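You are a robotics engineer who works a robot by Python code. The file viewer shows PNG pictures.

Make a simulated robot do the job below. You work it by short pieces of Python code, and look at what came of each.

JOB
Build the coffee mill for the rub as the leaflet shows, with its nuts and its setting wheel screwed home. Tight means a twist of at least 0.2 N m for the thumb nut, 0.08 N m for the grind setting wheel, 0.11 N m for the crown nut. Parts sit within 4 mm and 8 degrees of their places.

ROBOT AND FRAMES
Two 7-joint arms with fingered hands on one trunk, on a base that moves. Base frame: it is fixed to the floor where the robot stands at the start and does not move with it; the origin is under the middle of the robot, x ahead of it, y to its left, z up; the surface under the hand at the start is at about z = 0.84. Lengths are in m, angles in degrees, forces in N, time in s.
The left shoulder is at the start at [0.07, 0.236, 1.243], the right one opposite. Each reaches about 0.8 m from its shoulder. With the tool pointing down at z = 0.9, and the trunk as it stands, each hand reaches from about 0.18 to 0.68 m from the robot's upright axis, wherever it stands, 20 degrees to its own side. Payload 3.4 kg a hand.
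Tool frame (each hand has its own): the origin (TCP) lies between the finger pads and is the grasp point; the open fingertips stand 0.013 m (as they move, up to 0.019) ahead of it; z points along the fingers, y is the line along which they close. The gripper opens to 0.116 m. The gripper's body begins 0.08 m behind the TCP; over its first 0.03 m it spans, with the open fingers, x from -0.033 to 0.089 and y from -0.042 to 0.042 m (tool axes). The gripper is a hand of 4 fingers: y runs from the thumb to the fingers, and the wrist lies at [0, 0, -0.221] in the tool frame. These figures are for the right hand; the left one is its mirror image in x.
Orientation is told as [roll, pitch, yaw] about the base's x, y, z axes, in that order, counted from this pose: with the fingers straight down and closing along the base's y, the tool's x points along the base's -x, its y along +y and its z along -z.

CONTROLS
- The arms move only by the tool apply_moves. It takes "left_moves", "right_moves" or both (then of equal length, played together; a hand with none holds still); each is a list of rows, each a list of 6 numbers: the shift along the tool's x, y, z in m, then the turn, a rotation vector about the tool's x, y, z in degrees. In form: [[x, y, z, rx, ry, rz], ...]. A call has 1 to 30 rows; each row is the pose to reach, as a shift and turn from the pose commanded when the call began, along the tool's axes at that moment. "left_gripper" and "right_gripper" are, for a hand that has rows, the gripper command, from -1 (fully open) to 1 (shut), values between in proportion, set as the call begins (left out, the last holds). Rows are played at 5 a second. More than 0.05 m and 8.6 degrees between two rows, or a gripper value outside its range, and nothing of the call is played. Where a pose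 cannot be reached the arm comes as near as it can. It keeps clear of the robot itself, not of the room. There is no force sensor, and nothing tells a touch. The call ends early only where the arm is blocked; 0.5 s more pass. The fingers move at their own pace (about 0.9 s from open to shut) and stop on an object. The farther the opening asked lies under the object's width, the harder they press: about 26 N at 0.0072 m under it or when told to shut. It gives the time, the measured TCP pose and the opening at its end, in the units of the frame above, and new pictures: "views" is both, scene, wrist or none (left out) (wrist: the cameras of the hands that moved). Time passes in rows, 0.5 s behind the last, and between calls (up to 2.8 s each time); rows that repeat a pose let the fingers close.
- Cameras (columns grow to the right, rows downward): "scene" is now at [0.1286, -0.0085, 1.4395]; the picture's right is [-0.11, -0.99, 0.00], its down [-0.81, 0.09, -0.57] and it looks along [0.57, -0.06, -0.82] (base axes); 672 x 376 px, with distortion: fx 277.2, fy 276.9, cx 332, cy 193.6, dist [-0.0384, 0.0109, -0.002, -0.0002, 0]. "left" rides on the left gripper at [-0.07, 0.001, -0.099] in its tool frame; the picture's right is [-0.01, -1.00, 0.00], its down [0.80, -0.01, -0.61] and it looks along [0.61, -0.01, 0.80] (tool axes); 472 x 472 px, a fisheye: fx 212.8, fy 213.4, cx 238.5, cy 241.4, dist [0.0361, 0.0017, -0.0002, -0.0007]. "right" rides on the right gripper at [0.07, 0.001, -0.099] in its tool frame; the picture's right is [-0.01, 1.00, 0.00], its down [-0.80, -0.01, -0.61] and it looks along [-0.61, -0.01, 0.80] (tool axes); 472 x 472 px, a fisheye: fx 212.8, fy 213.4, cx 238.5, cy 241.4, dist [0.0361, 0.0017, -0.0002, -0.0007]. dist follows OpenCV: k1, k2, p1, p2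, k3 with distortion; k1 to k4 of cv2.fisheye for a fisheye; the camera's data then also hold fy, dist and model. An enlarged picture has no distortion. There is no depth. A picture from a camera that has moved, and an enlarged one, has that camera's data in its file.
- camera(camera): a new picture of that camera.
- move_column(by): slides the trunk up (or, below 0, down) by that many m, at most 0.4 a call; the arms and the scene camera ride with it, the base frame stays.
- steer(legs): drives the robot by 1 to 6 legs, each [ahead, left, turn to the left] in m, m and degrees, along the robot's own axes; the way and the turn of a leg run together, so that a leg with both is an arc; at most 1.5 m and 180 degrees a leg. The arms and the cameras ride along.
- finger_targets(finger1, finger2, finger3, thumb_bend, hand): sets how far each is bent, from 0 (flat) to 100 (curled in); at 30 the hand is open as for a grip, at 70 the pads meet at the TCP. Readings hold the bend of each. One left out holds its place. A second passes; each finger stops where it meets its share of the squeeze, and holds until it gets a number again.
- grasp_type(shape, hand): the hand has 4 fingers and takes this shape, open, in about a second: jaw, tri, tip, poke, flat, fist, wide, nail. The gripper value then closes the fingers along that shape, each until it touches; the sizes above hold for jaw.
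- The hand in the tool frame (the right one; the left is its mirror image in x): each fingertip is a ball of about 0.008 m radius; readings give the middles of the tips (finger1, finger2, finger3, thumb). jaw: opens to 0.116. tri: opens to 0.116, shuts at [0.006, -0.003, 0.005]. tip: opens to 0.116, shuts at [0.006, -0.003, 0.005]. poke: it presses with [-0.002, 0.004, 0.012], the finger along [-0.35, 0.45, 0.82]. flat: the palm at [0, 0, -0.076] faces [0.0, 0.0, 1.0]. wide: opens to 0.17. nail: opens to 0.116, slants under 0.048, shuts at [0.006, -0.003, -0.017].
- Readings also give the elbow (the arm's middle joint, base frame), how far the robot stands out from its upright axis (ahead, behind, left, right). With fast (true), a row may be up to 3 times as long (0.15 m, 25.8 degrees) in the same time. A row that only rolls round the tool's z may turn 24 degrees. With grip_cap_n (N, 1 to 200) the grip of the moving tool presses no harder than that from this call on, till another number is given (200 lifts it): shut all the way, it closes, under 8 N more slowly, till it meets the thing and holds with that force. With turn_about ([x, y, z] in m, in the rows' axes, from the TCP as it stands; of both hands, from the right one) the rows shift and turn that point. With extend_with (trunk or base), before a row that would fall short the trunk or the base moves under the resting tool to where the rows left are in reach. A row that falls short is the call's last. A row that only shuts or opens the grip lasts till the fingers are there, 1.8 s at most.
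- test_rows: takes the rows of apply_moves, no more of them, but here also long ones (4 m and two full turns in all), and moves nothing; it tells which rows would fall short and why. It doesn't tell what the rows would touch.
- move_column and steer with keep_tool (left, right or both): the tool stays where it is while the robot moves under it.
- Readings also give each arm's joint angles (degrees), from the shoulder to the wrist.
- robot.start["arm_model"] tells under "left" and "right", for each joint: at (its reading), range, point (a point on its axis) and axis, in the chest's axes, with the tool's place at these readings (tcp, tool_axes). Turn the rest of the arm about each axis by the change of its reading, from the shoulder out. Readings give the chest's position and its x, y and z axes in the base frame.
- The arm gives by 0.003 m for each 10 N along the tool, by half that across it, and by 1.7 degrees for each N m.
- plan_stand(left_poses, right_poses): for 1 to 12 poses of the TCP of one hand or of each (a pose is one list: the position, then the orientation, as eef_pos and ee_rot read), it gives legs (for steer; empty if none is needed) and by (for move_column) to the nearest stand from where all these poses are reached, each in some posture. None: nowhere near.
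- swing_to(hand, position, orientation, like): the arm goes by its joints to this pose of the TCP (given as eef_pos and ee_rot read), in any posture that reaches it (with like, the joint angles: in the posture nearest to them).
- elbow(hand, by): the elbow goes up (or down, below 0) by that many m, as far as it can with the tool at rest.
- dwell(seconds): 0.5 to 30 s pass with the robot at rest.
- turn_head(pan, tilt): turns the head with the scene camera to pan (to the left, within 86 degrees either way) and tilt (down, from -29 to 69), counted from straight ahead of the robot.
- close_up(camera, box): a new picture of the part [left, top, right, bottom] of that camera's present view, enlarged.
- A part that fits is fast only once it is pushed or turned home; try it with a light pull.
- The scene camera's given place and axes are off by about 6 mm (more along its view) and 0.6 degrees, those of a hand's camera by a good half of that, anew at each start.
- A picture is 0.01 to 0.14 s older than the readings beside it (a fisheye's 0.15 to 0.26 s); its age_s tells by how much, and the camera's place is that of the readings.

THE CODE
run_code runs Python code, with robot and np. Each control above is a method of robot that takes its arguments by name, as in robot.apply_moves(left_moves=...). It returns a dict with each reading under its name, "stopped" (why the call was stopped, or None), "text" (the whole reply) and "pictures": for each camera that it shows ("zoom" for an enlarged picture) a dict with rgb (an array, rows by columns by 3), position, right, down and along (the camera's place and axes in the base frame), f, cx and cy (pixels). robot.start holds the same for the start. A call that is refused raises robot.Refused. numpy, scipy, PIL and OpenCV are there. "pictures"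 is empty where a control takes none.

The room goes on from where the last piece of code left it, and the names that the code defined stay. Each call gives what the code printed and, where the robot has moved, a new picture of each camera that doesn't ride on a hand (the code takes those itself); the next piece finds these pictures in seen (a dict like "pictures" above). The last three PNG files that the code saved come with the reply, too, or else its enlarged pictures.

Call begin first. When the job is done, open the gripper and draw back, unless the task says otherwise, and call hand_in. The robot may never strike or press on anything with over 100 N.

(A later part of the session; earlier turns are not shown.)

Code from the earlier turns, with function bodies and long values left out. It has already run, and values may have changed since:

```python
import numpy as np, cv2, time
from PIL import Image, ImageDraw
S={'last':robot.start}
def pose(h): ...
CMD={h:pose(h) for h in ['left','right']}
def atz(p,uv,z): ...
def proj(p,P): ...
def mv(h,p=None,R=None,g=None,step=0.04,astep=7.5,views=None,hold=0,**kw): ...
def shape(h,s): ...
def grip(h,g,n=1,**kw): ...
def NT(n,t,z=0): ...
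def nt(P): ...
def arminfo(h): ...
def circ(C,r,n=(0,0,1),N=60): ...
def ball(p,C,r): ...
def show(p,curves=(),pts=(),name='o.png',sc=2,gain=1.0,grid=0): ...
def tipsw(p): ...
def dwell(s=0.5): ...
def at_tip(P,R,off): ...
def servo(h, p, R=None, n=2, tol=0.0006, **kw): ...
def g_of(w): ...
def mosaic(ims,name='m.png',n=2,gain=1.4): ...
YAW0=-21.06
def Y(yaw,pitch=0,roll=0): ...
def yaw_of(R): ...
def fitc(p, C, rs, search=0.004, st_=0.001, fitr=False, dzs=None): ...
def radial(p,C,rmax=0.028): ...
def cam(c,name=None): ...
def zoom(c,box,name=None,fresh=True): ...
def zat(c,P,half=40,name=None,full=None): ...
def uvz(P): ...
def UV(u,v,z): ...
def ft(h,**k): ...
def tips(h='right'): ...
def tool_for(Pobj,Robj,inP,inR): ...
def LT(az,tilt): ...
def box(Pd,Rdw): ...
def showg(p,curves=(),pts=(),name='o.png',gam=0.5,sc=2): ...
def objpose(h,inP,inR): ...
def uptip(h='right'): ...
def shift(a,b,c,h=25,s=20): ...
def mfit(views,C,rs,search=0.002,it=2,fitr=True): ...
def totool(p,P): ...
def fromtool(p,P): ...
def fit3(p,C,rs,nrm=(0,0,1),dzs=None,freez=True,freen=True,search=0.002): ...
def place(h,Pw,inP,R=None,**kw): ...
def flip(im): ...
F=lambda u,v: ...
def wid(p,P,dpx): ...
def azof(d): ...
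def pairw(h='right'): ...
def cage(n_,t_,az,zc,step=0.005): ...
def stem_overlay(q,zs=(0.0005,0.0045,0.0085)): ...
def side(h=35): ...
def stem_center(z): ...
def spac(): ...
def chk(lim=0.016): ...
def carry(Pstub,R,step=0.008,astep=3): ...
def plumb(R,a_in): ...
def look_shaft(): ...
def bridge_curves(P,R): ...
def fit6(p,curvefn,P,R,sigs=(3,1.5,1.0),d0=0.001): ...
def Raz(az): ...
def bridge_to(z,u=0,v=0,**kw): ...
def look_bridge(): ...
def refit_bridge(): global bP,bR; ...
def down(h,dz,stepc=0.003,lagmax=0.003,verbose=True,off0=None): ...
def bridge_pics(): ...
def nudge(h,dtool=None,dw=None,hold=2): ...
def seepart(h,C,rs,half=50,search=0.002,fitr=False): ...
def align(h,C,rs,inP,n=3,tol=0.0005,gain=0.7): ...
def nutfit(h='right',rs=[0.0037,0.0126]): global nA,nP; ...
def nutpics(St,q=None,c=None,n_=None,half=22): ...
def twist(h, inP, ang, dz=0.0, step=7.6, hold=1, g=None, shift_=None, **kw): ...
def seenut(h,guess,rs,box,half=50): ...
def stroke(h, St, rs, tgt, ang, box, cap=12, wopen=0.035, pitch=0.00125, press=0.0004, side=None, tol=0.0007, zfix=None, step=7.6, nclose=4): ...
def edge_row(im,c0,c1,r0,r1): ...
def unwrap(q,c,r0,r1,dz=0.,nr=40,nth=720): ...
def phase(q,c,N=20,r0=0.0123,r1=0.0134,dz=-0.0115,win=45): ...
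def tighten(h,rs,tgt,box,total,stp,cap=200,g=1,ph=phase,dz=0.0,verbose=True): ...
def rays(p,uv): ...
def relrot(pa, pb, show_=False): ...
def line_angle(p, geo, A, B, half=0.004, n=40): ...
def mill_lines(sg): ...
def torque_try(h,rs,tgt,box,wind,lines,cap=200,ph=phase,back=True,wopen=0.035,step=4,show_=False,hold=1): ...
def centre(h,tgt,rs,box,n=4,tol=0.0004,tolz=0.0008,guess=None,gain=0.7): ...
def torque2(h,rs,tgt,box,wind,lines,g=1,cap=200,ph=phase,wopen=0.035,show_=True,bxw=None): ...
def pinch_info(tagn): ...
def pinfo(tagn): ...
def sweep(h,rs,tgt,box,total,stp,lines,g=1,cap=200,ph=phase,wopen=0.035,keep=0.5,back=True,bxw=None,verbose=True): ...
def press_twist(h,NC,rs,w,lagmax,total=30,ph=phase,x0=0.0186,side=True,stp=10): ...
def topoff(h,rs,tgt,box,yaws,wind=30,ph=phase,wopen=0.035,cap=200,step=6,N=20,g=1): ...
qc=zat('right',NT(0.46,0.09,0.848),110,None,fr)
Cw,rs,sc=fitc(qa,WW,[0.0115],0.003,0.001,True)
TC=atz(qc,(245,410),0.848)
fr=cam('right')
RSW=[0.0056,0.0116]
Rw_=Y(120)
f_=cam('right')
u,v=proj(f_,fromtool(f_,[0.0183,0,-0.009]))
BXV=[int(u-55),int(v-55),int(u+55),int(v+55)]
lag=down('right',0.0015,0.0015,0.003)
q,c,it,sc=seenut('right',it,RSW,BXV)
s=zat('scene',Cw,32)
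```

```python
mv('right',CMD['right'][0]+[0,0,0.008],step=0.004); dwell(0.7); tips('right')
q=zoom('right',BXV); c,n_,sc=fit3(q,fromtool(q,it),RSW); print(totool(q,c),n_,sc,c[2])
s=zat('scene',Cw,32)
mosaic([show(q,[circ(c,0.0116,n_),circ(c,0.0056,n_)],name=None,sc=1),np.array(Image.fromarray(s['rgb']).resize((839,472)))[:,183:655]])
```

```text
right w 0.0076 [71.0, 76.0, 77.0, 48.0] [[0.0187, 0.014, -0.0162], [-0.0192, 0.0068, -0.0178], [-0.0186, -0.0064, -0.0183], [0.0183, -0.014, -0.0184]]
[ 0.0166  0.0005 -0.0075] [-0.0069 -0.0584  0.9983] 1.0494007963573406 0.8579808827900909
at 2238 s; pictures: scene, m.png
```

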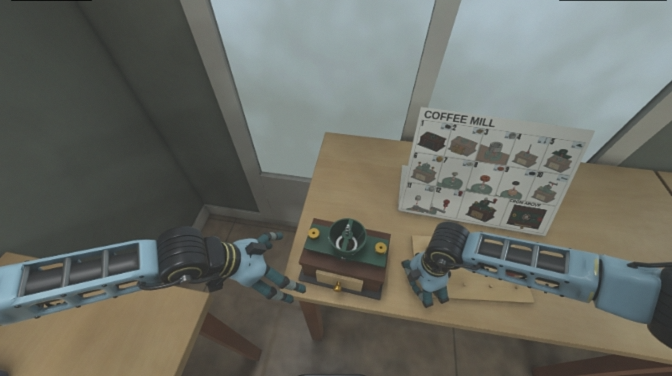

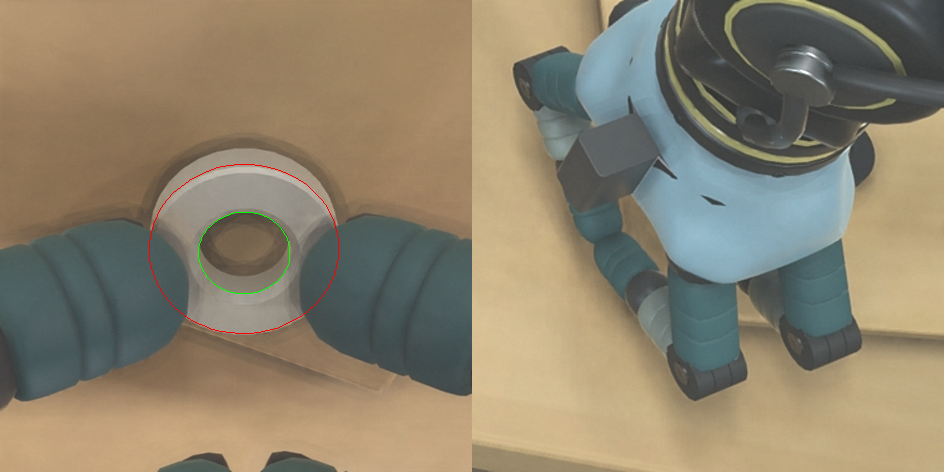

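```python
wP=np.array([0.0175,0.0003,-0.0093])
def wfit(rs,box,h='right',freen=False,freez=False):
    global wP
    q=zoom(h,box); c,n_,sc=fit3(q,fromtool(q,wP),rs,freen=freen,freez=freez); it=totool(q,c); print('in tool',np.round(it,4),'sc',round(sc,2),'uvz',uvz(c),'pair',round(pairw(h),4)); wP=it; return q,c
q0,c=wfit(RSW,BXV)
mv('right',at_tip(NT(0.46,0.06,0.91),Y(120),wP),step=0.008)
mv('right',at_tip(NT(0.46,0.06,0.91),Y(210),wP),Y(210))
mv('right',at_tip(NT(0.46,0.06,0.93),Y(300),wP),Y(300)); dwell(1.0); arminfo('right')
q,c=wfit(RSW,BXV)
mv('left',NT(0.385,0.445,1.01),Y(122,40)); dwell(0.6); arminfo('left')
fl=cam('left'); L=zat('left',UV(0,0,1.02),25,None,fl)
mosaic([q0['rgb'],show(q,[circ(c,0.0116),circ(c,0.0056)],name=None,sc=1),fl['rgb'],flip(show(L,[np.array([UV(0,0,1.0),UV(0,0,1.039)])],name=None,sc=1))])
```

```text
in tool [ 0.0176  0.0005 -0.0093] sc 0.94 uvz [-0.01   -0.2073  0.8598] pair 0.012
tcp [0.4659 0.0421 0.9203] wrist [0.4662 0.0435 1.1434] elbow [ 0.2935 -0.1685  1.278 ] clr 0.306 [62.4, 71.3, -94.6, 112.6, -111.5, 66.1, -153.3]
in tool [ 0.0178  0.0003 -0.0093] sc 0.85 uvz [ 0.0023 -0.2598  0.9302] pair 0.0119
tcp [0.3848 0.4433 1.0093] wrist [0.3071 0.565  1.1795] elbow [0.114  0.7862 1.2615] clr 0.595 [50.0, 70.9, -81.9, 132.2, -115.6, 37.1, 83.0]
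at 2249 s; pictures: scene, m.png
```

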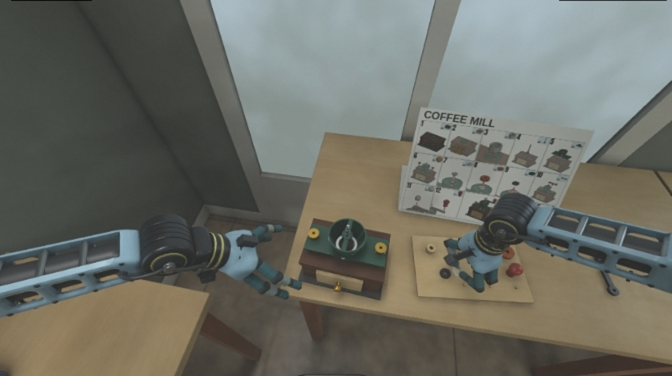

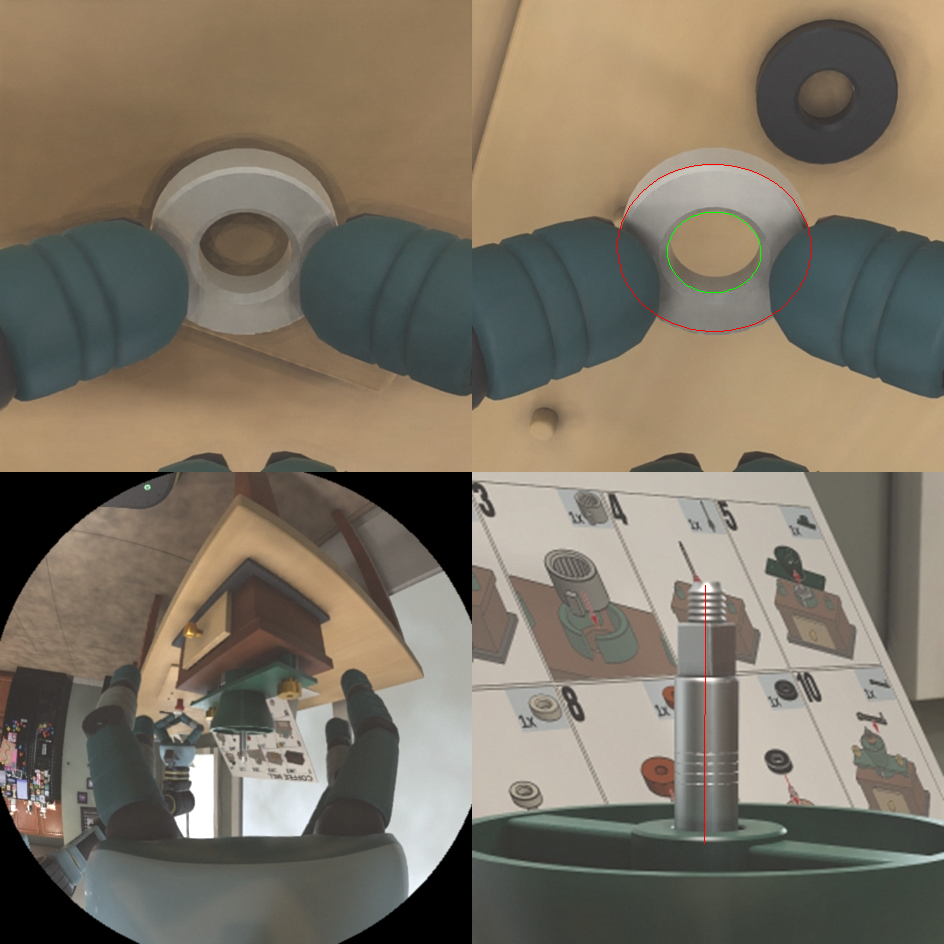

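```python
Rs_=Y(300)
mv('right',at_tip(NT(0.465,0.12,1.058),Rs_,wP),step=0.02)
mv('right',at_tip(UV(0,-0.06,1.058),Rs_,wP),step=0.02); held_w=pairw(); print(held_w)
place('right',UV(0,-0.012,1.058),wP,Rs_,step=0.015); dwell(0.6)
fr=cam('right'); qs=zat('right',UV(0,0,1.035),35,None,fr)
TP,rs,sc=fitc(qs,UV(0,0,1.039),[0.002],0.003,0.0005); print(uvz(TP),sc)
L=zat('left',UV(0,0,1.04),25)
q,c=wfit(RSW,BXV)
mosaic([fr['rgb'],show(qs,[circ(TP,0.002),circ(np.r_[TP[:2],1.025],0.005)],name=None,sc=1),show(q,[circ(c,0.0116),circ(c,0.0056)],name=None,sc=1),flip(show(L,[np.array([np.r_[TP[:2],1.0],np.r_[TP[:2],1.06]]),circ(c,0.0116)],name=None,sc=1))])
```

```text
0.0119
[0.0003 0.0004 1.039 ] 1.9275202391544894
in tool [ 0.0178  0.0003 -0.0093] sc 1.29 uvz [ 0.0007 -0.0117  1.0572] pair 0.0119
at 2259 s; pictures: scene, m.png
```

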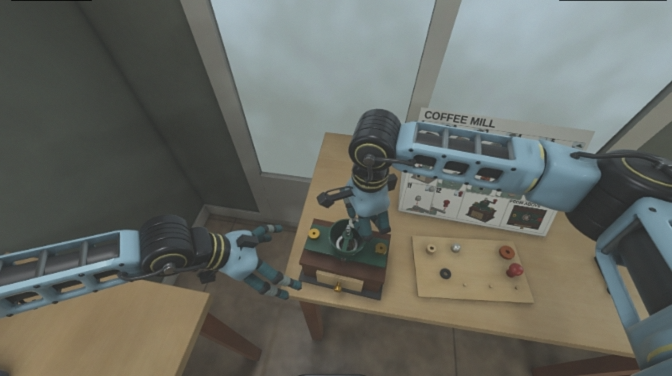

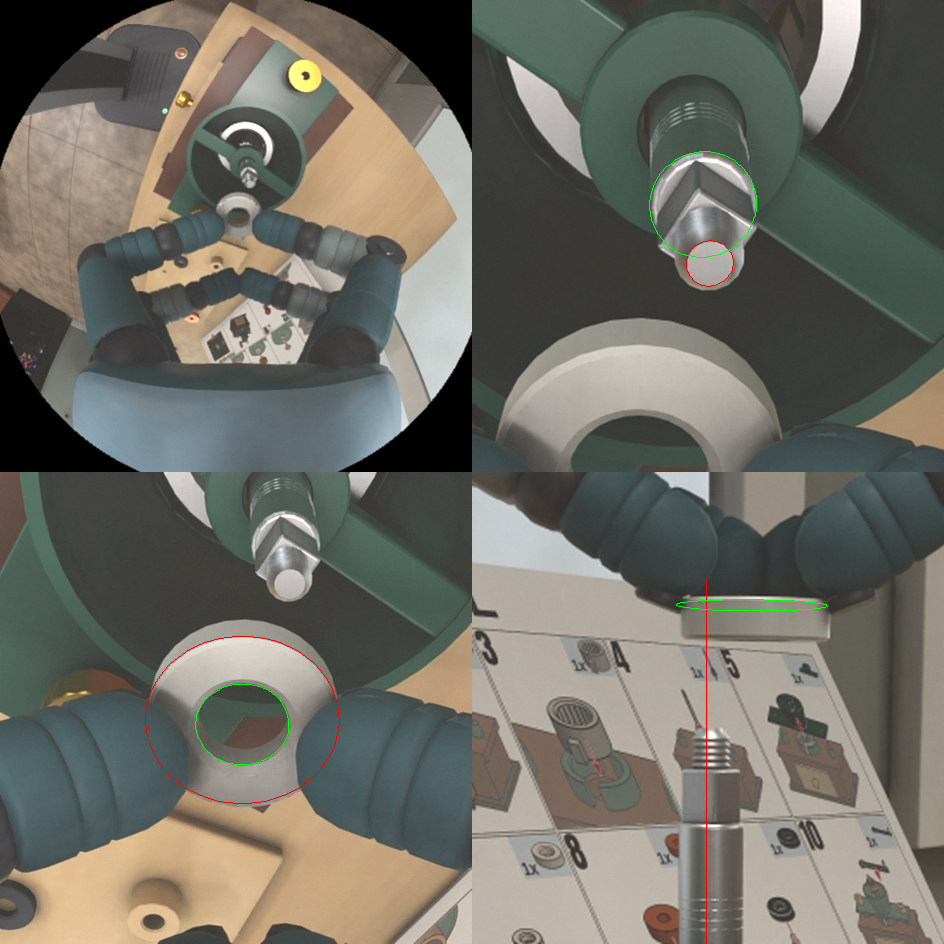

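```python
def ax(z): return np.r_[TP[:2],z]
def wpics(rs,box,zc,half=25):
    q,c=wfit(rs,box); L=zat('left',ax(zc),half)
    mosaic([show(q,[circ(c,rs[-1]),circ(c,rs[0])],name=None,sc=1),flip(show(L,[np.array([ax(1.0),ax(1.06)])],name=None,sc=1))]); return q,c
place('right',ax(1.055),wP,Rs_,step=0.006)
print(place('right',ax(1.047),wP,Rs_,step=0.003)); dwell(0.5)
q,c=wpics(RSW,BXV,1.035); print((c-ax(c[2]))*1000)
```

```text
[ 0.     -0.0009 -0.0003]
in tool [ 0.0178  0.0005 -0.0093] sc 1.22 uvz [0.0004 0.0005 1.0469] pair 0.0115
[0.1509 0.026  0.    ]
at 2266 s; pictures: scene, m.png
```

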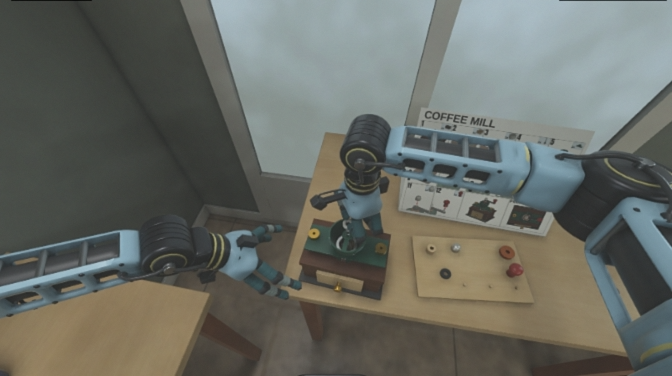

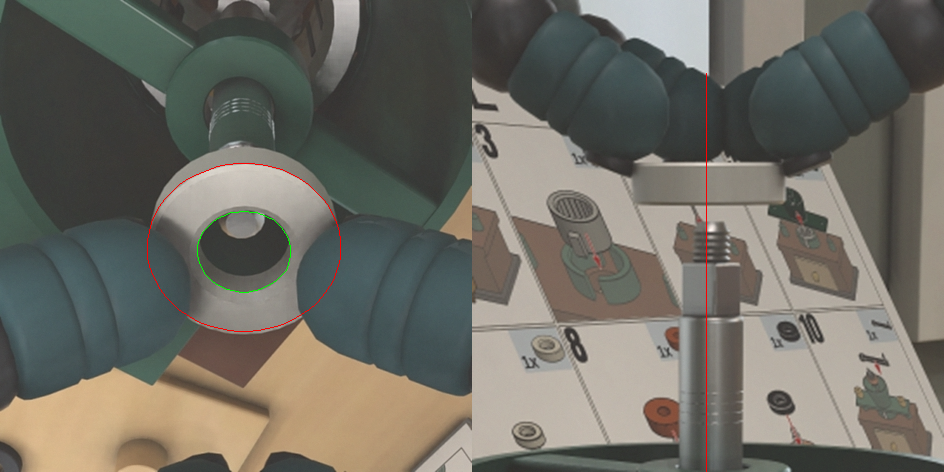

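```python
mv('right',CMD['right'][0]-[0,0,0.008],step=0.002); dwell(0.7)
q,c=wpics(RSW,BXV,1.03); print((c-ax(c[2]))*1000)
```

```text
in tool [ 0.0178  0.0004 -0.0093] sc 1.18 uvz [-0.0003  0.0012  1.0395] pair 0.0115
[-0.1907  1.0071  0.    ]
at 2268 s; pictures: scene, m.png
```

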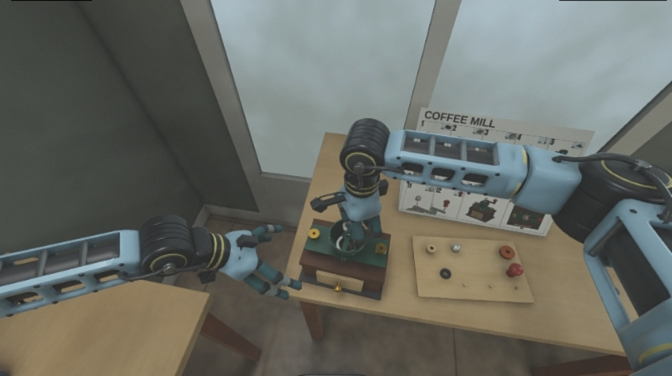

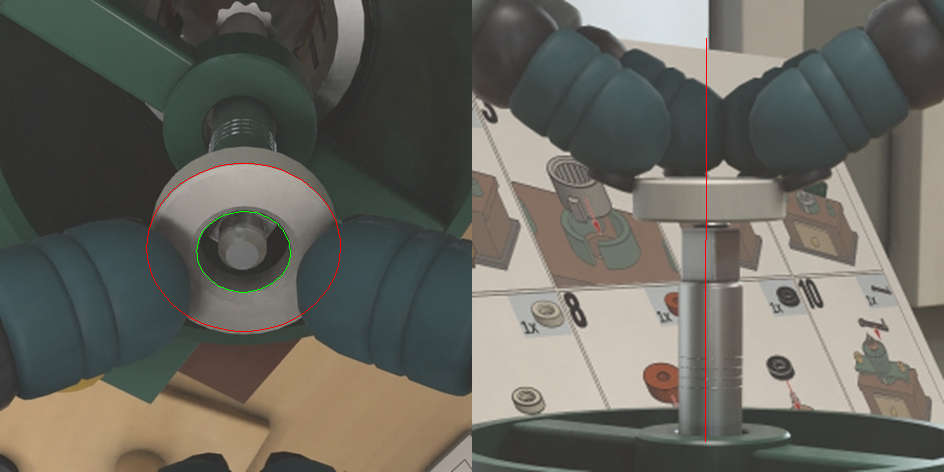

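```python
mv('right',CMD['right'][0]-[0,0,0.006],step=0.002); dwell(0.6); q,c=wfit(RSW,BXV); print((c-ax(c[2]))*1000)
mv('right',CMD['right'][0]-[0,0,0.008],step=0.002); dwell(0.7)
q,c=wpics(RSW,BXV,1.025); print((c-ax(c[2]))*1000)
```

```text
in tool [ 0.0178  0.0005 -0.0093] sc 1.09 uvz [-0.0001  0.0002  1.033 ] pair 0.0115
[-0.4445 -0.055   0.    ]
in tool [ 0.0179  0.0004 -0.0093] sc 0.92 uvz [-0.0012  0.0013  1.0256] pair 0.0115
[-0.9269  1.4241  0.    ]
at 2272 s; pictures: scene, m.png
```

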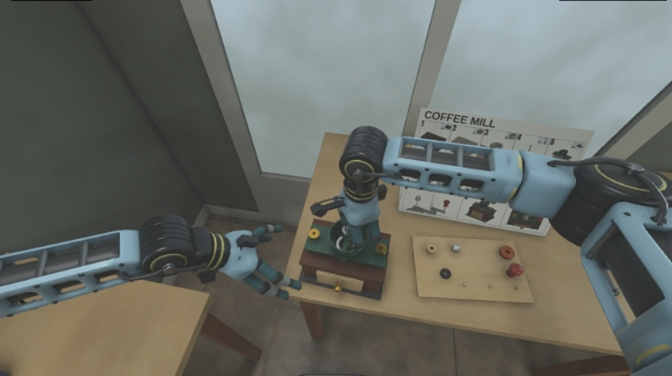

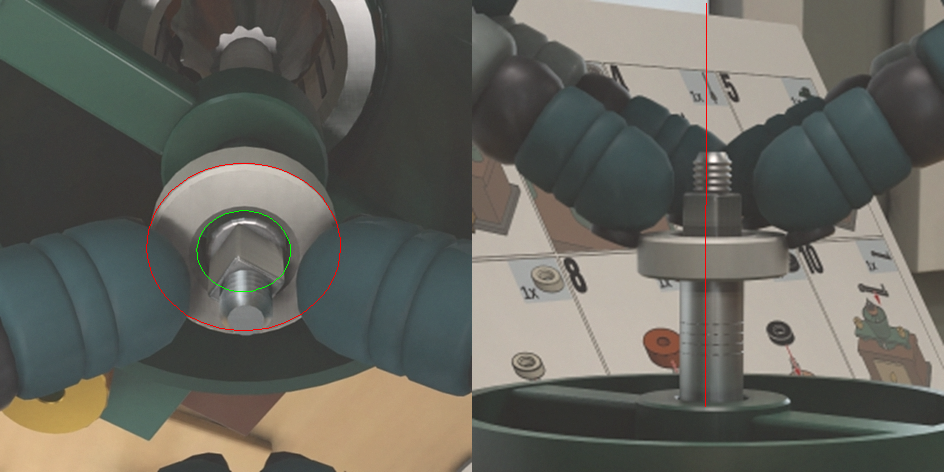

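```python
mv('right',CMD['right'][0]-[0,0,0.012],step=0.002); dwell(0.5)
lag=down('right',0.0055,0.002,0.0015); dwell(0.5)
q,c=wfit(RSW,BXV); L0=zat('left',ax(1.015),25)
grip('right',g_of(0.036),5); dwell(0.5)
mv('right',CMD['right'][0]+[0,0,0.06],step=0.01); dwell(0.7)
L=zat('left',ax(1.015),25); qs=zat('right',ax(1.015),40)
mosaic([q['rgb'],flip(L0['rgb']),qs['rgb'],flip(L['rgb'])])
```

```text
z 1.0028 lag 1.2; z 1.0006 lag 1.0; z 0.9978 lag -0.3;
in tool [ 0.0178  0.0001 -0.0093] sc 0.89 uvz [-0.0022  0.0012  1.0076] pair 0.0114
at 2282 s; pictures: scene, m.png
```

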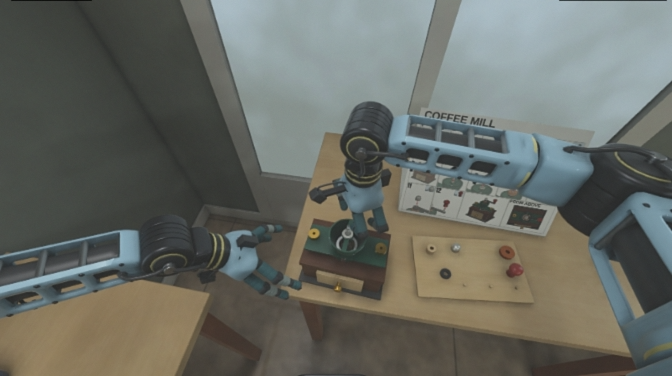

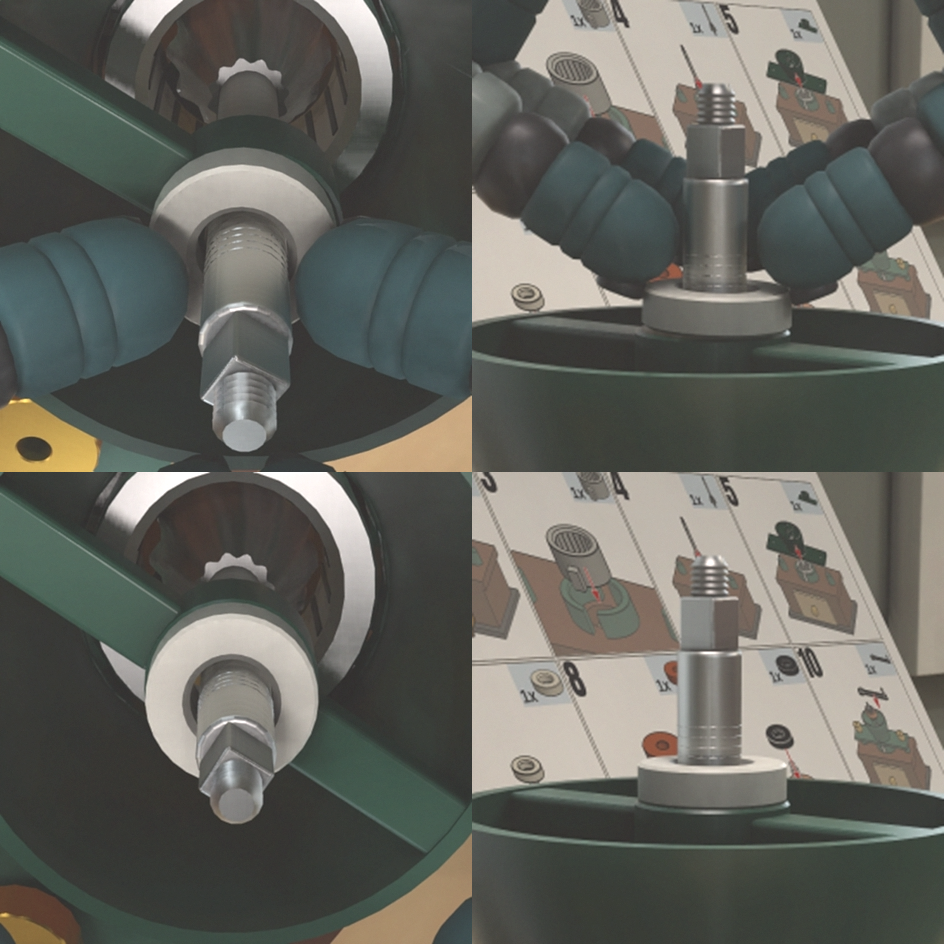

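```python
mv('right',NT(0.47,0.15,1.06),Y(280)); shape('right','jaw'); grip('right',g_of(0.05),4)
mv('right',NT(0.52,-0.02,1.02),Y(200))
WH=NT(0.5696,-0.109,0.8571)
mv('right',WH+[0,0,0.11],Y(180)); servo('right',WH+[0,0,0.06]); dwell(0.7); arminfo('right')
fr=cam('right'); qa=zat('right',WH,45,None,fr); qk=zat('right',NT(0.515,-0.105,0.875),45,None,fr)
Ch,rs,sc=fitc(qa,WH,[0.0187],0.003,0.001,True); print(nt(Ch),rs,sc,radial(qa,Ch,0.024))
s=zat('scene',NT(0.53,-0.105,0.87),32)
mosaic([fr['rgb'],show(qa,[circ(Ch,rs[0])],name=None,sc=1),qk['rgb'],np.array(Image.fromarray(s['rgb']).resize((839,472)))[:,183:655]],gain=1.3)
```

```text
tcp [ 0.5688 -0.107   0.9161] wrist [ 0.5665 -0.1059  1.1403] elbow [ 0.3    -0.1626  1.277 ] clr 0.218 [62.1, 69.3, -88.7, 76.4, -94.2, 63.4, -71.8]
[ 0.5678 -0.1084  0.8571] [0.019] 1.1094533624987404 [(np.float64(0.0057), np.float64(1.56)), (np.float64(0.019), np.float64(1.1)), (np.float64(0.0211), np.float64(0.47)), (np.float64(0.0237), np.float64(0.28))]
at 2296 s; pictures: scene, m.png
```

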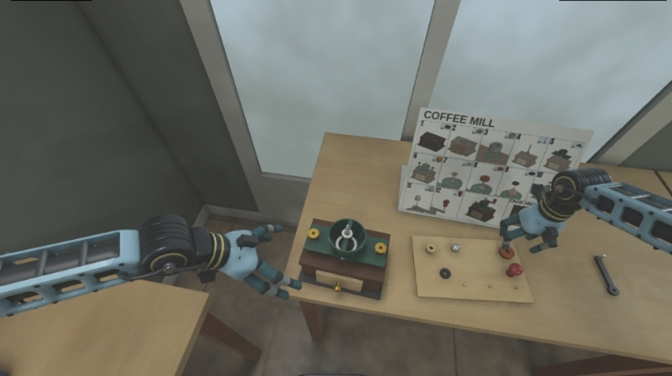

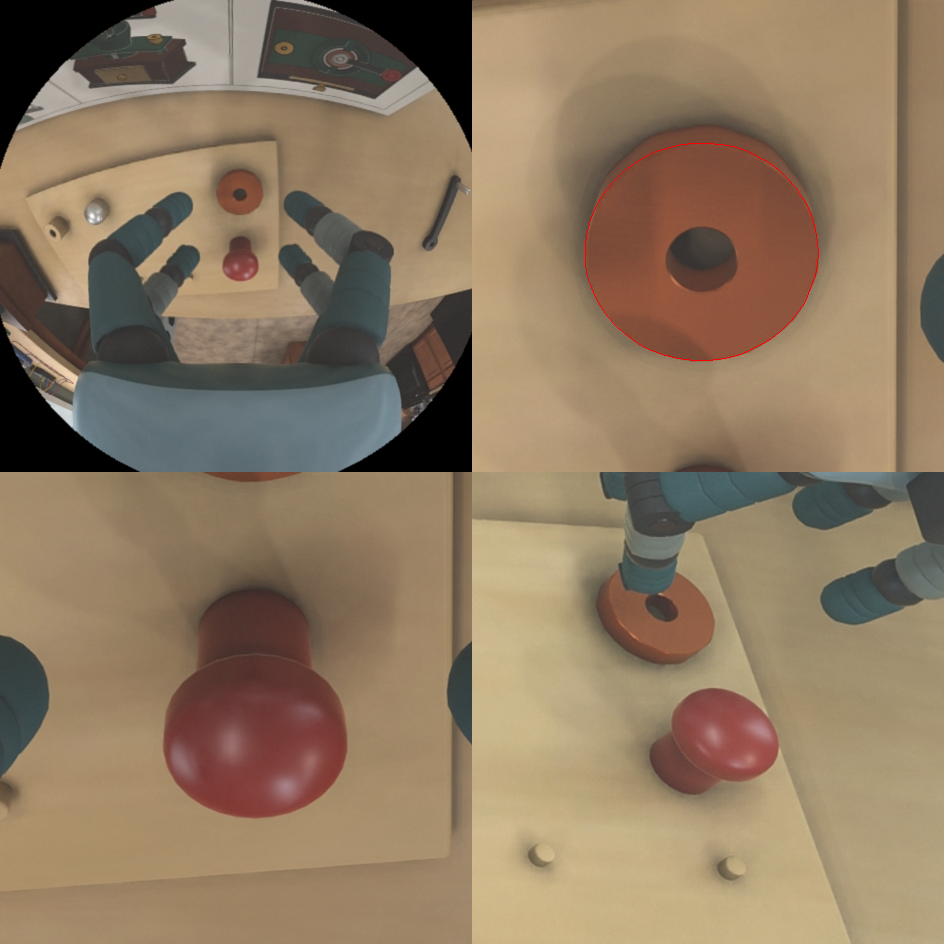

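```python
RSH=[0.0057,0.0188]
grip('right',g_of(0.035),4)
Rh=Y(180)
place('right',Ch,np.array([0,0,0.02]),Rh,step=0.012); dwell(0.5)
f_=cam('right'); u,v=proj(f_,fromtool(f_,[0,0,0.004])); BXH=[int(u-60),int(v-60),int(u+60),int(v+60)]
q,c,it=centre('right',np.array([0,0,0.02]),RSH,BXH,n=2,tol=0.0007,tolz=0.003)
print('z',pose('right')[0][2],c[2])
mv('right',CMD['right'][0]-[0,0,0.011],step=0.004)
lag=down('right',0.009,0.0015,0.0025); dwell(0.5)
q,c,it,sc=seenut('right',[0,0,0.004],RSH,BXH); print(it,sc); tips('right')
s=zat('scene',Ch,36)
mosaic([show(q,[circ(c,0.0188)]+[ball(q,t_,0.008) for t_ in tipsw(q)],name=None,sc=1),np.array(Image.fromarray(s['rgb']).resize((839,472)))[:,183:655]])
```

```text
in tool [-0.0009 -0.0002  0.0216] 1.2
  in tool [-0.0009 -0.      0.0203] 1.2
  in tool [-0.0009  0.      0.0204] 1.19
z 0.8765 0.8561812224626503
 z 0.8649 lag 1.9; z 0.8628 lag 1.3; z 0.8614 lag 1.4; z 0.8616 lag 3.1;
[0.0007 0.0006 0.0038] 1.1323309771709316
right w 0.0342 [58.0, 58.0, 58.0, 58.0] [[0.019, 0.0249, 0.0052], [-0.019, 0.0267, 0.0049], [-0.0191, -0.0262, 0.0052], [0.0186, -0.0253, 0.0055]]
at 2310 s; pictures: scene, m.png
```

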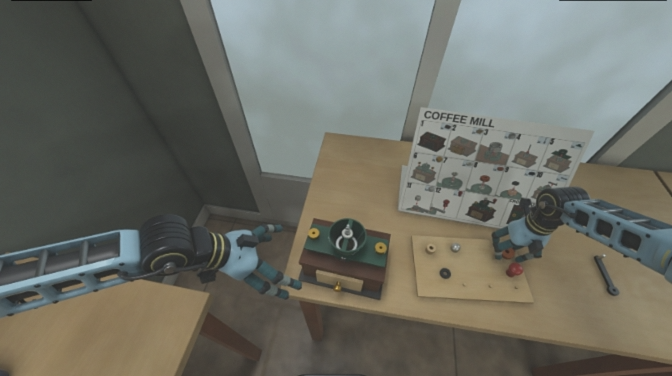

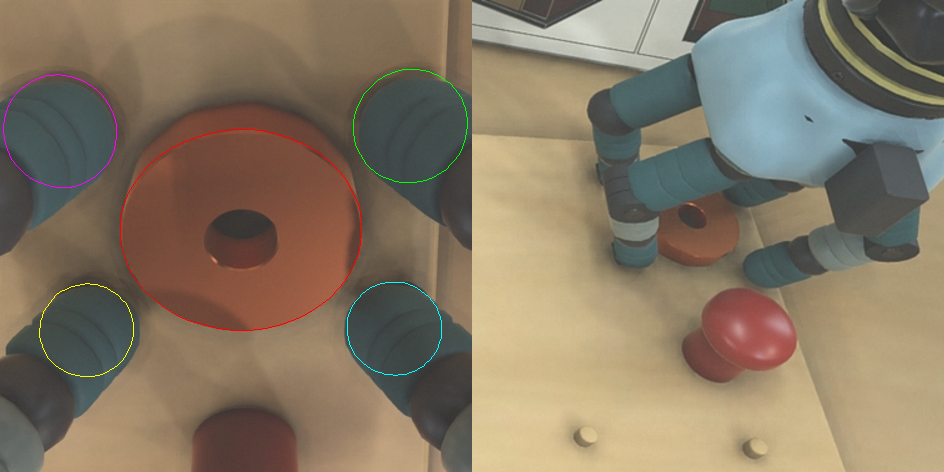

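```python
mv('right',CMD['right'][0]+[0,0,0.001],hold=1)
grip('right',1,8,grip_cap_n=14); dwell(0.6); tips('right')
q,c,it,sc=seenut('right',it,RSH,BXH); print(it,sc)
mv('right',CMD['right'][0]+[0,0,0.012],step=0.003); dwell(0.8); tips('right')
q=zoom('right',BXH); c,n_,sc=fit3(q,fromtool(q,it),RSH); print(totool(q,c),n_,sc,c[2])
s=zat('scene',Ch,36)
mosaic([show(q,[circ(c,0.0188,n_),circ(c,0.0057,n_)],name=None,sc=1),np.array(Image.fromarray(s['rgb']).resize((839,472)))[:,183:655]])
```

```text
right w 0.0165 [65.0, 65.0, 66.0, 65.0] [[0.0195, 0.0156, 0.0041], [-0.0182, 0.0155, 0.0041], [-0.0194, -0.0144, 0.0041], [0.0192, -0.0142, 0.0037]]
[-0.0008  0.0006  0.0043] 0.9759905009677191
right w 0.0166 [65.0, 65.0, 66.0, 65.0] [[0.0189, 0.0149, 0.0035], [-0.0182, 0.0155, 0.0041], [-0.0194, -0.0144, 0.0041], [0.0192, -0.0142, 0.0037]]
[-0.0005  0.0008  0.0038] [-0.0113 -0.0182  0.9998] 0.9016432706641854 0.8688885613458553
at 2316 s; pictures: scene, m.png
```

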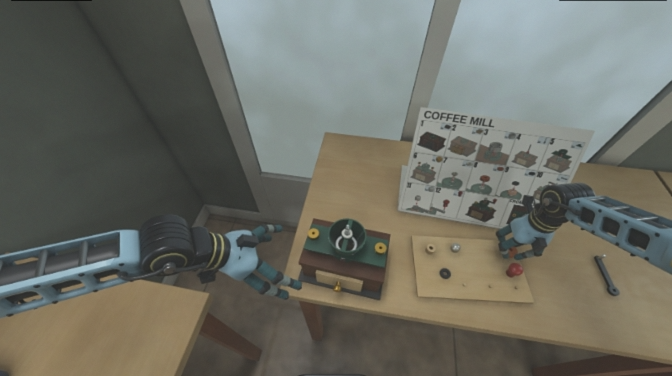

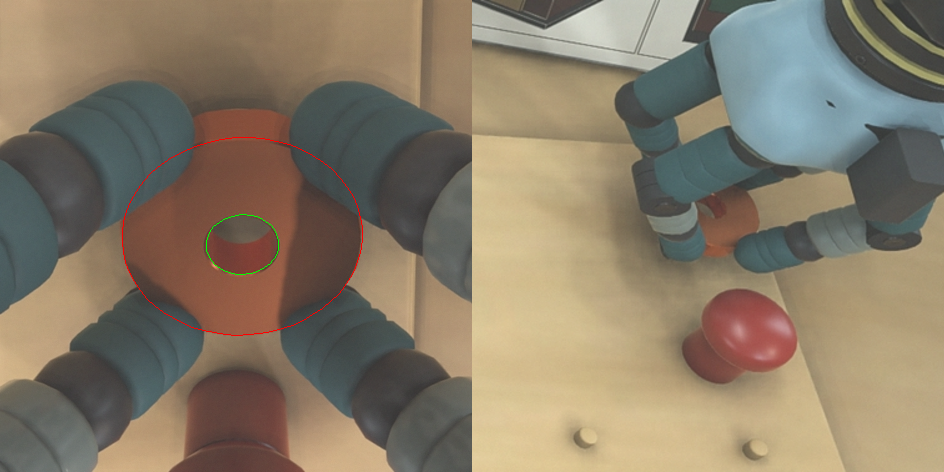

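```python
wP=totool(q,c); dwell(4)
q,c=wfit(RSH,BXH,freez=True)
mv('right',CMD['right'][0]+[0,0,0.045],step=0.008)
mv('right',NT(0.52,-0.02,0.925),Y(230),step=0.02)
mv('right',NT(0.47,0.08,0.93),Y(295),step=0.02); dwell(0.7)
q,c=wfit(RSH,BXH,freez=True); arminfo('right')
show(q,[circ(c,0.0188),circ(c,0.0057)],gain=1.4);
```

```text
in tool [-0.0004  0.0006  0.0037] sc 0.84 uvz [ 0.1226 -0.4207  0.869 ] pair 0.0131
in tool [-0.0008  0.      0.0039] sc 1.07 uvz [ 0.0112 -0.239   0.9261] pair 0.013
tcp [0.4674 0.0794 0.9294] wrist [0.4681 0.0784 1.1529] elbow [ 0.3145 -0.1547  1.2754] clr 0.309 [67.4, 66.5, -97.8, 113.8, -110.8, 68.3, -142.7]
at 2327 s; pictures: scene, o.png
```

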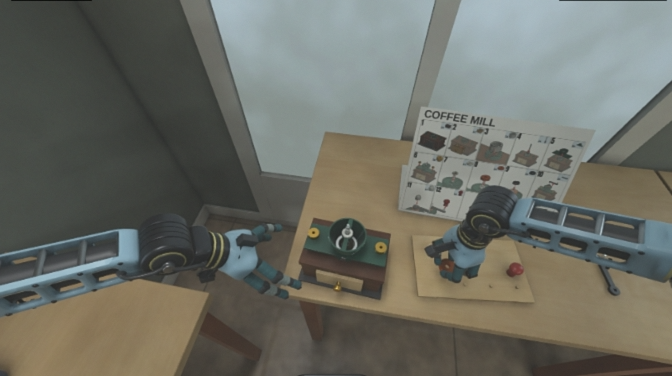

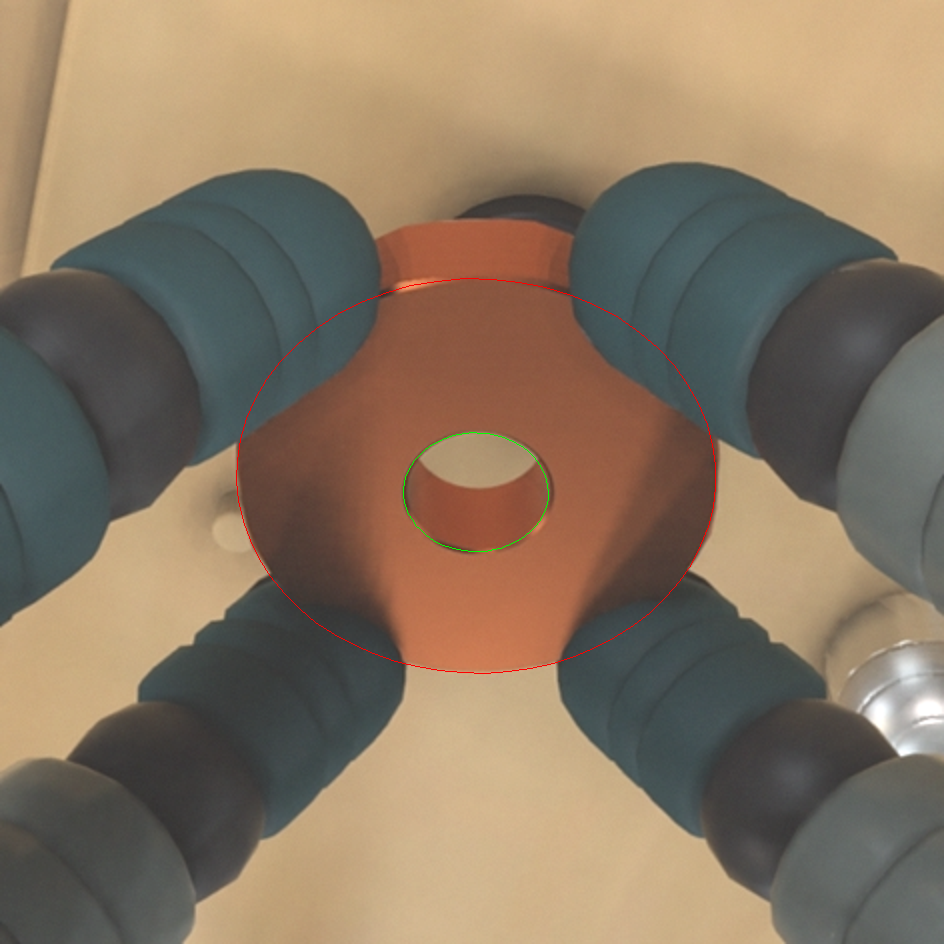

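```python
Rs_=Y(303)
mv('right',at_tip(NT(0.465,0.12,1.065),Rs_,wP),Rs_,step=0.02)
mv('right',at_tip(UV(0,-0.06,1.065),Rs_,wP),step=0.02)
place('right',ax(1.063)-0.015*np.array([np.cos(np.radians(123+YAW0)),np.sin(np.radians(123+YAW0)),0]),wP,Rs_,step=0.015); dwell(0.6)
fr=cam('right'); qs=zat('right',ax(1.035),35,None,fr)
TP,rs,sc=fitc(qs,ax(1.039),[0.002],0.003,0.0005); print(uvz(TP),sc)
im0=show(qs,[circ(TP,0.002),circ(ax(1.025),0.005)],name=None,sc=1)
q,c=wfit(RSH,BXH)
place('right',ax(1.058),wP,Rs_,step=0.006)
print(place('right',ax(1.052),wP,Rs_,step=0.003)); dwell(0.5)
q,c=wfit(RSH,BXH); L=zat('left',ax(1.035),28); print((c-ax(c[2]))*1000)
mosaic([im0,show(q,[circ(c,0.0188),circ(c,0.0057)],name=None,sc=1),flip(show(L,[np.array([ax(1.0),ax(1.06)])],name=None,sc=1))])
```

```text
[-0.0035  0.0021  1.039 ] 1.12110193531092
in tool [-0.0008  0.0003  0.0039] sc 0.84 uvz [ 0.0096 -0.0104  1.0635] pair 0.013
[-0.0008  0.0015 -0.0015]
in tool [-0.0007  0.0003  0.0039] sc 0.84 uvz [-0.0044  0.0037  1.0508] pair 0.0126
[-0.1696  1.7694  0.    ]
at 2347 s; pictures: scene, m.png
```

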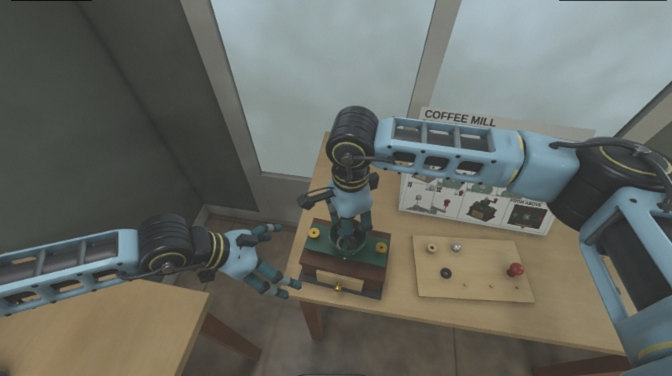

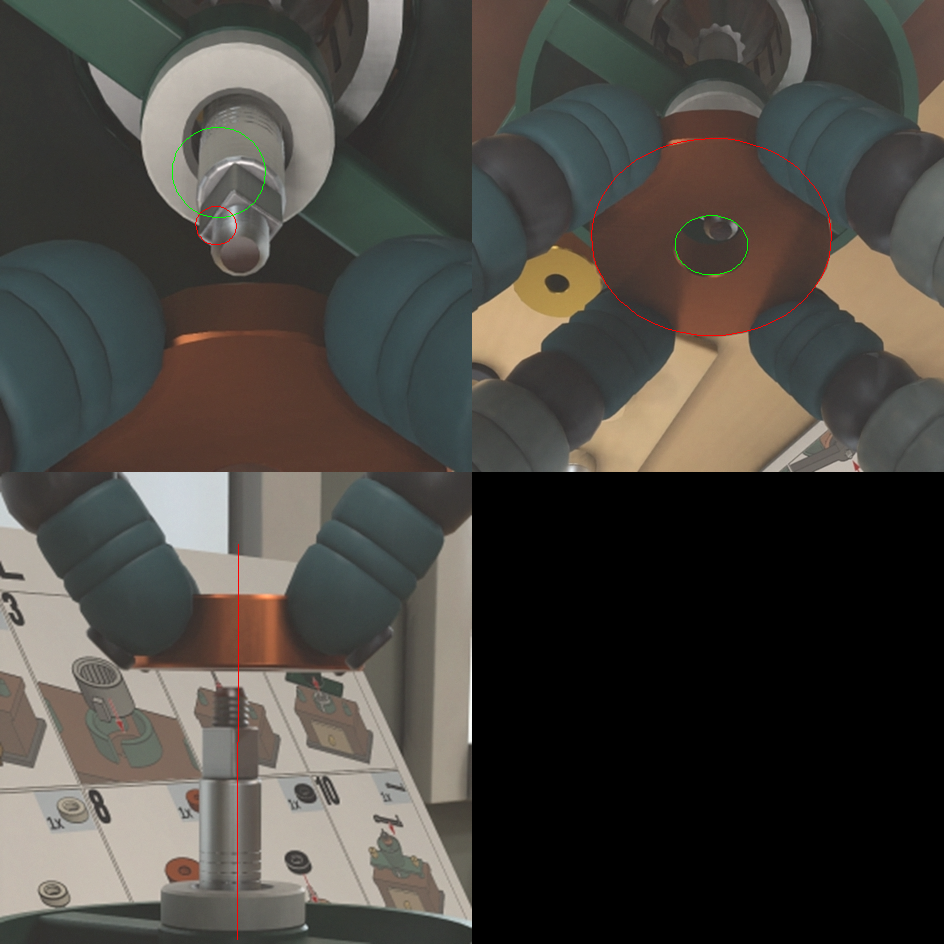

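```python
TP=atz(qs,(237,256),1.039); print(uvz(TP))
print(place('right',ax(1.051),wP,Rs_,step=0.003)); dwell(0.5)
q,c=wfit(RSH,BXH); L=zat('left',ax(1.035),28); print((c-ax(c[2]))*1000)
mosaic([show(q,[circ(c,0.0188),circ(c,0.0057),circ(TP,0.002)],name=None,sc=1),flip(show(L,[np.array([ax(1.0),ax(1.06)])],name=None,sc=1))],gain=1.7)
```

```text
[0.     0.0007 1.039 ]
[ 0.0004 -0.0004 -0.0009]
in tool [-0.0007  0.0002  0.0039] sc 0.84 uvz [0.0003 0.0004 1.0506] pair 0.0126
[ 0.1582 -0.3942  0.    ]
at 2352 s; pictures: scene, m.png
```

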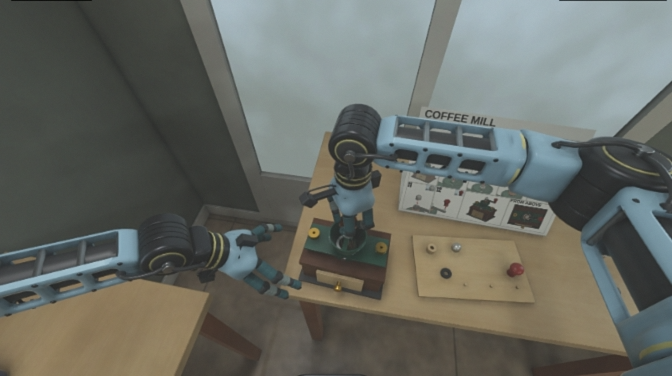

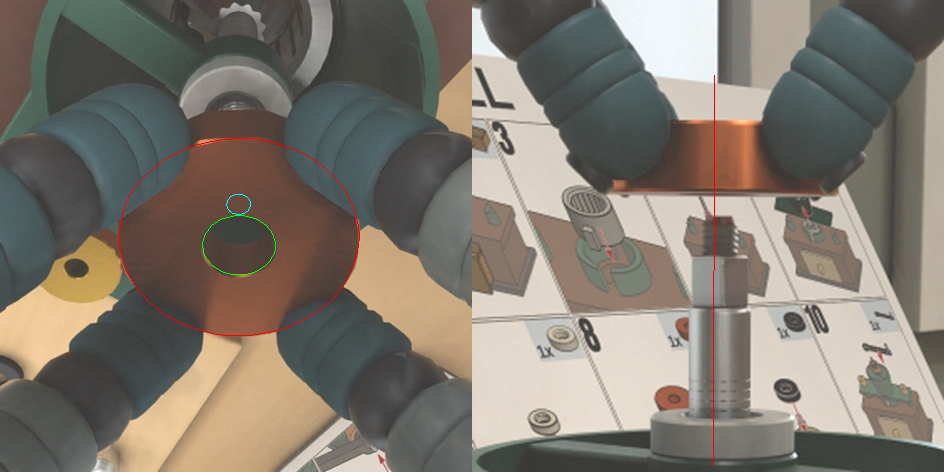

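```python
mv('right',CMD['right'][0]-[0,0,0.009],step=0.002); dwell(0.7)
q,c=wfit(RSH,BXH); L=zat('left',ax(1.03),28); ims=[show(q,[circ(c,0.0057),circ(TP,0.002)],name=None,sc=1),flip(L['rgb'])]; print((c-ax(c[2]))*1000)
e=ax(c[2])-c
if np.linalg.norm(e)<0.0015:
    mv('right',CMD['right'][0]+e*0.5-[0,0,0.006],step=0.002); dwell(0.7)
    q,c=wfit(RSH,BXH); L=zat('left',ax(1.03),28); ims+=[show(q,[circ(c,0.0057),circ(TP,0.002)],name=None,sc=1),flip(L['rgb'])]; print((c-ax(c[2]))*1000)
mosaic(ims,gain=1.7)
```

```text
in tool [-0.0006  0.0002  0.0039] sc 0.87 uvz [0.0008 0.0007 1.0419] pair 0.0126
[ 0.7232 -0.3559  0.    ]
in tool [-0.0006  0.0001  0.0039] sc 0.73 uvz [-0.0001  0.0009  1.0357] pair 0.0126
[-0.0047  0.2046  0.    ]
at 2356 s; pictures: scene, m.png
```

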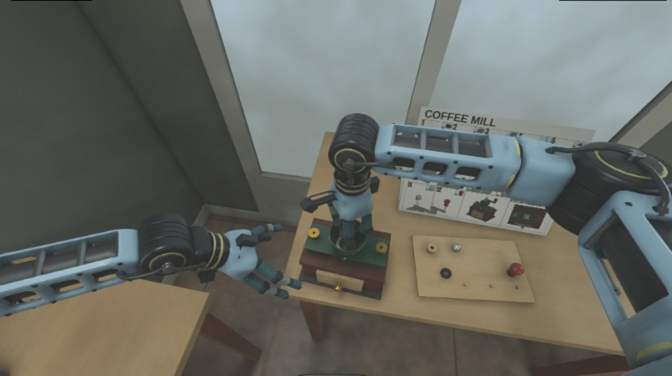

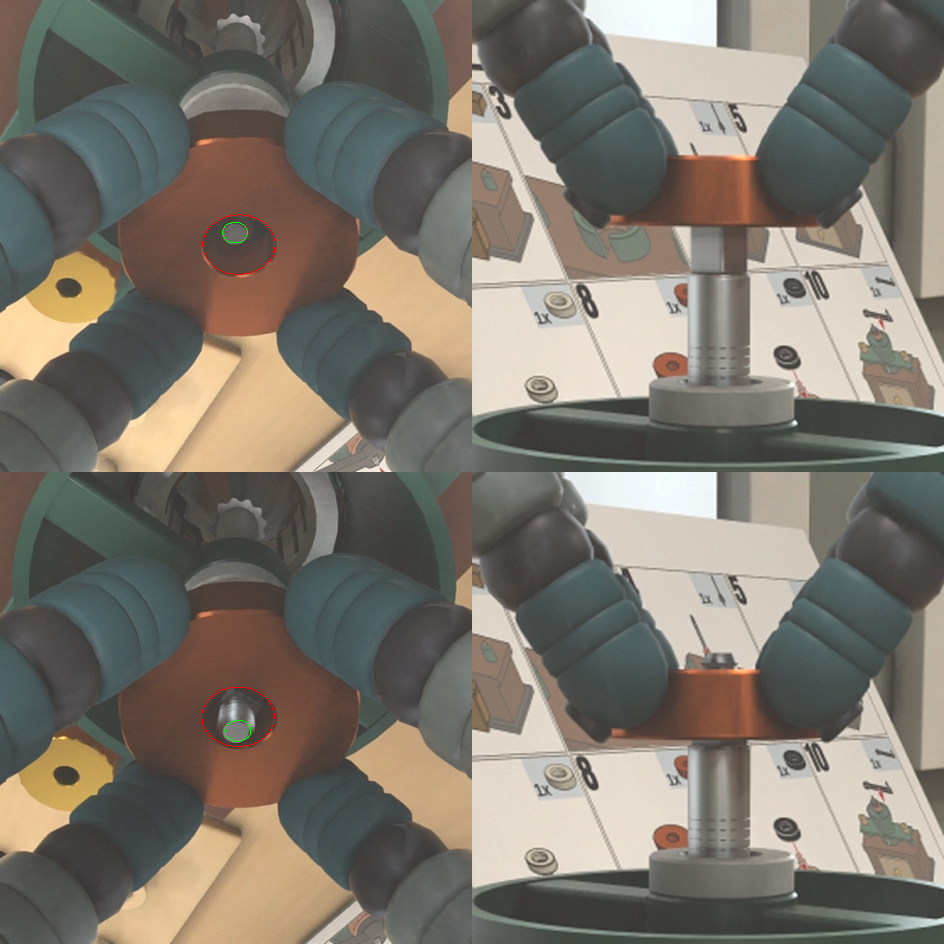

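```python
fl=cam('left'); u,v=proj(fl,ax(1.022)); LBOX=[int(u-24),int(v-24),int(u+24),int(v+24)]
lag=down('right',0.016,0.002,0.002); dwell(0.6)
q,c=wfit(RSH,BXH,freez=True); L=zoom('left',LBOX)
mosaic([show(q,[circ(c,0.0057),circ(TP,0.002)],name=None,sc=1),flip(L['rgb'])],gain=1.7)
```

```text
z 1.0364 lag -1.2; z 1.0340 lag -1.6; z 1.0338 lag 0.2; z 1.0312 lag -0.4; z 1.0297 lag 0.1; z 1.0276 lag 0.0; z 1.0258 lag 0.2; z 1.0256 lag 2.0;
in tool [-0.0041 -0.0003  0.0058] sc 0.66 uvz [ 0.0017 -0.0029  1.0202] pair 0.0136
at 2367 s; pictures: scene, m.png
```

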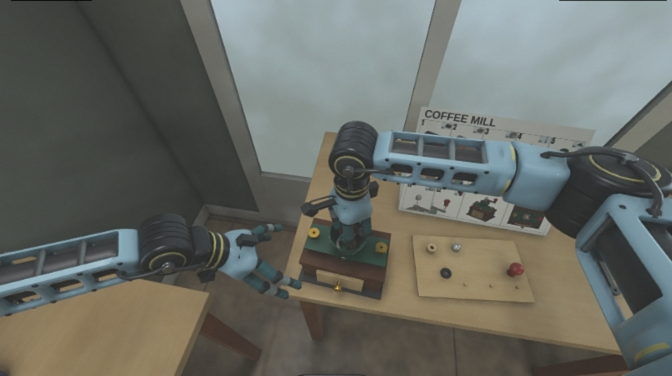

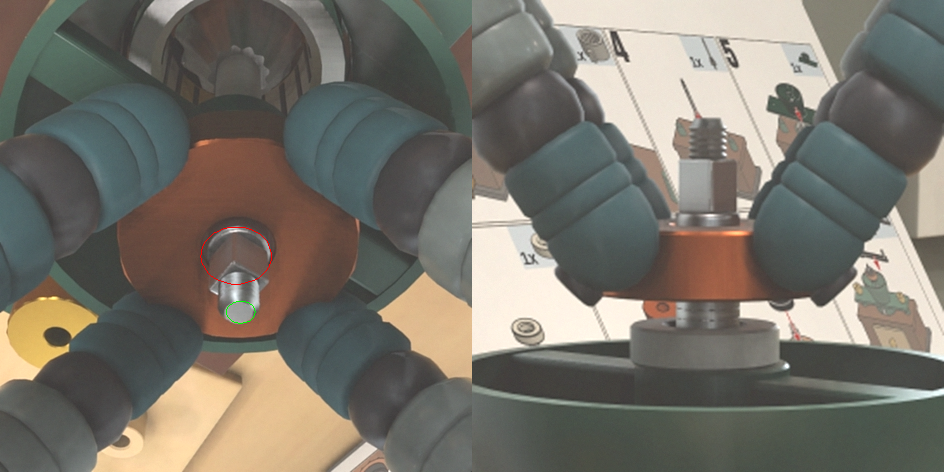

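```python
wP=np.array([-0.0006,0.0002,0.0039]); LOG=[flip(L['rgb'])]
twist('right',wP,-180,0.0005,step=8.2,hold=2); dwell(0.7)
print('cmd-meas',CMD['right'][0]-pose('right')[0],yaw_of(pose('right')[1]),S['last']['right_joint angles'])
q=zoom('right',BXH); L=zoom('left',LBOX); LOG.append(flip(L['rgb']))
mosaic([LOG[0],LOG[1],q['rgb']],gain=1.7)
```

```text
cmd-meas [ 0.0013  0.001  -0.0012] 123.26 [67.2, 23.9, -79.0, 99.4, -110.3, 94.4, 49.6]
at 2373 s; pictures: scene, m.png
```

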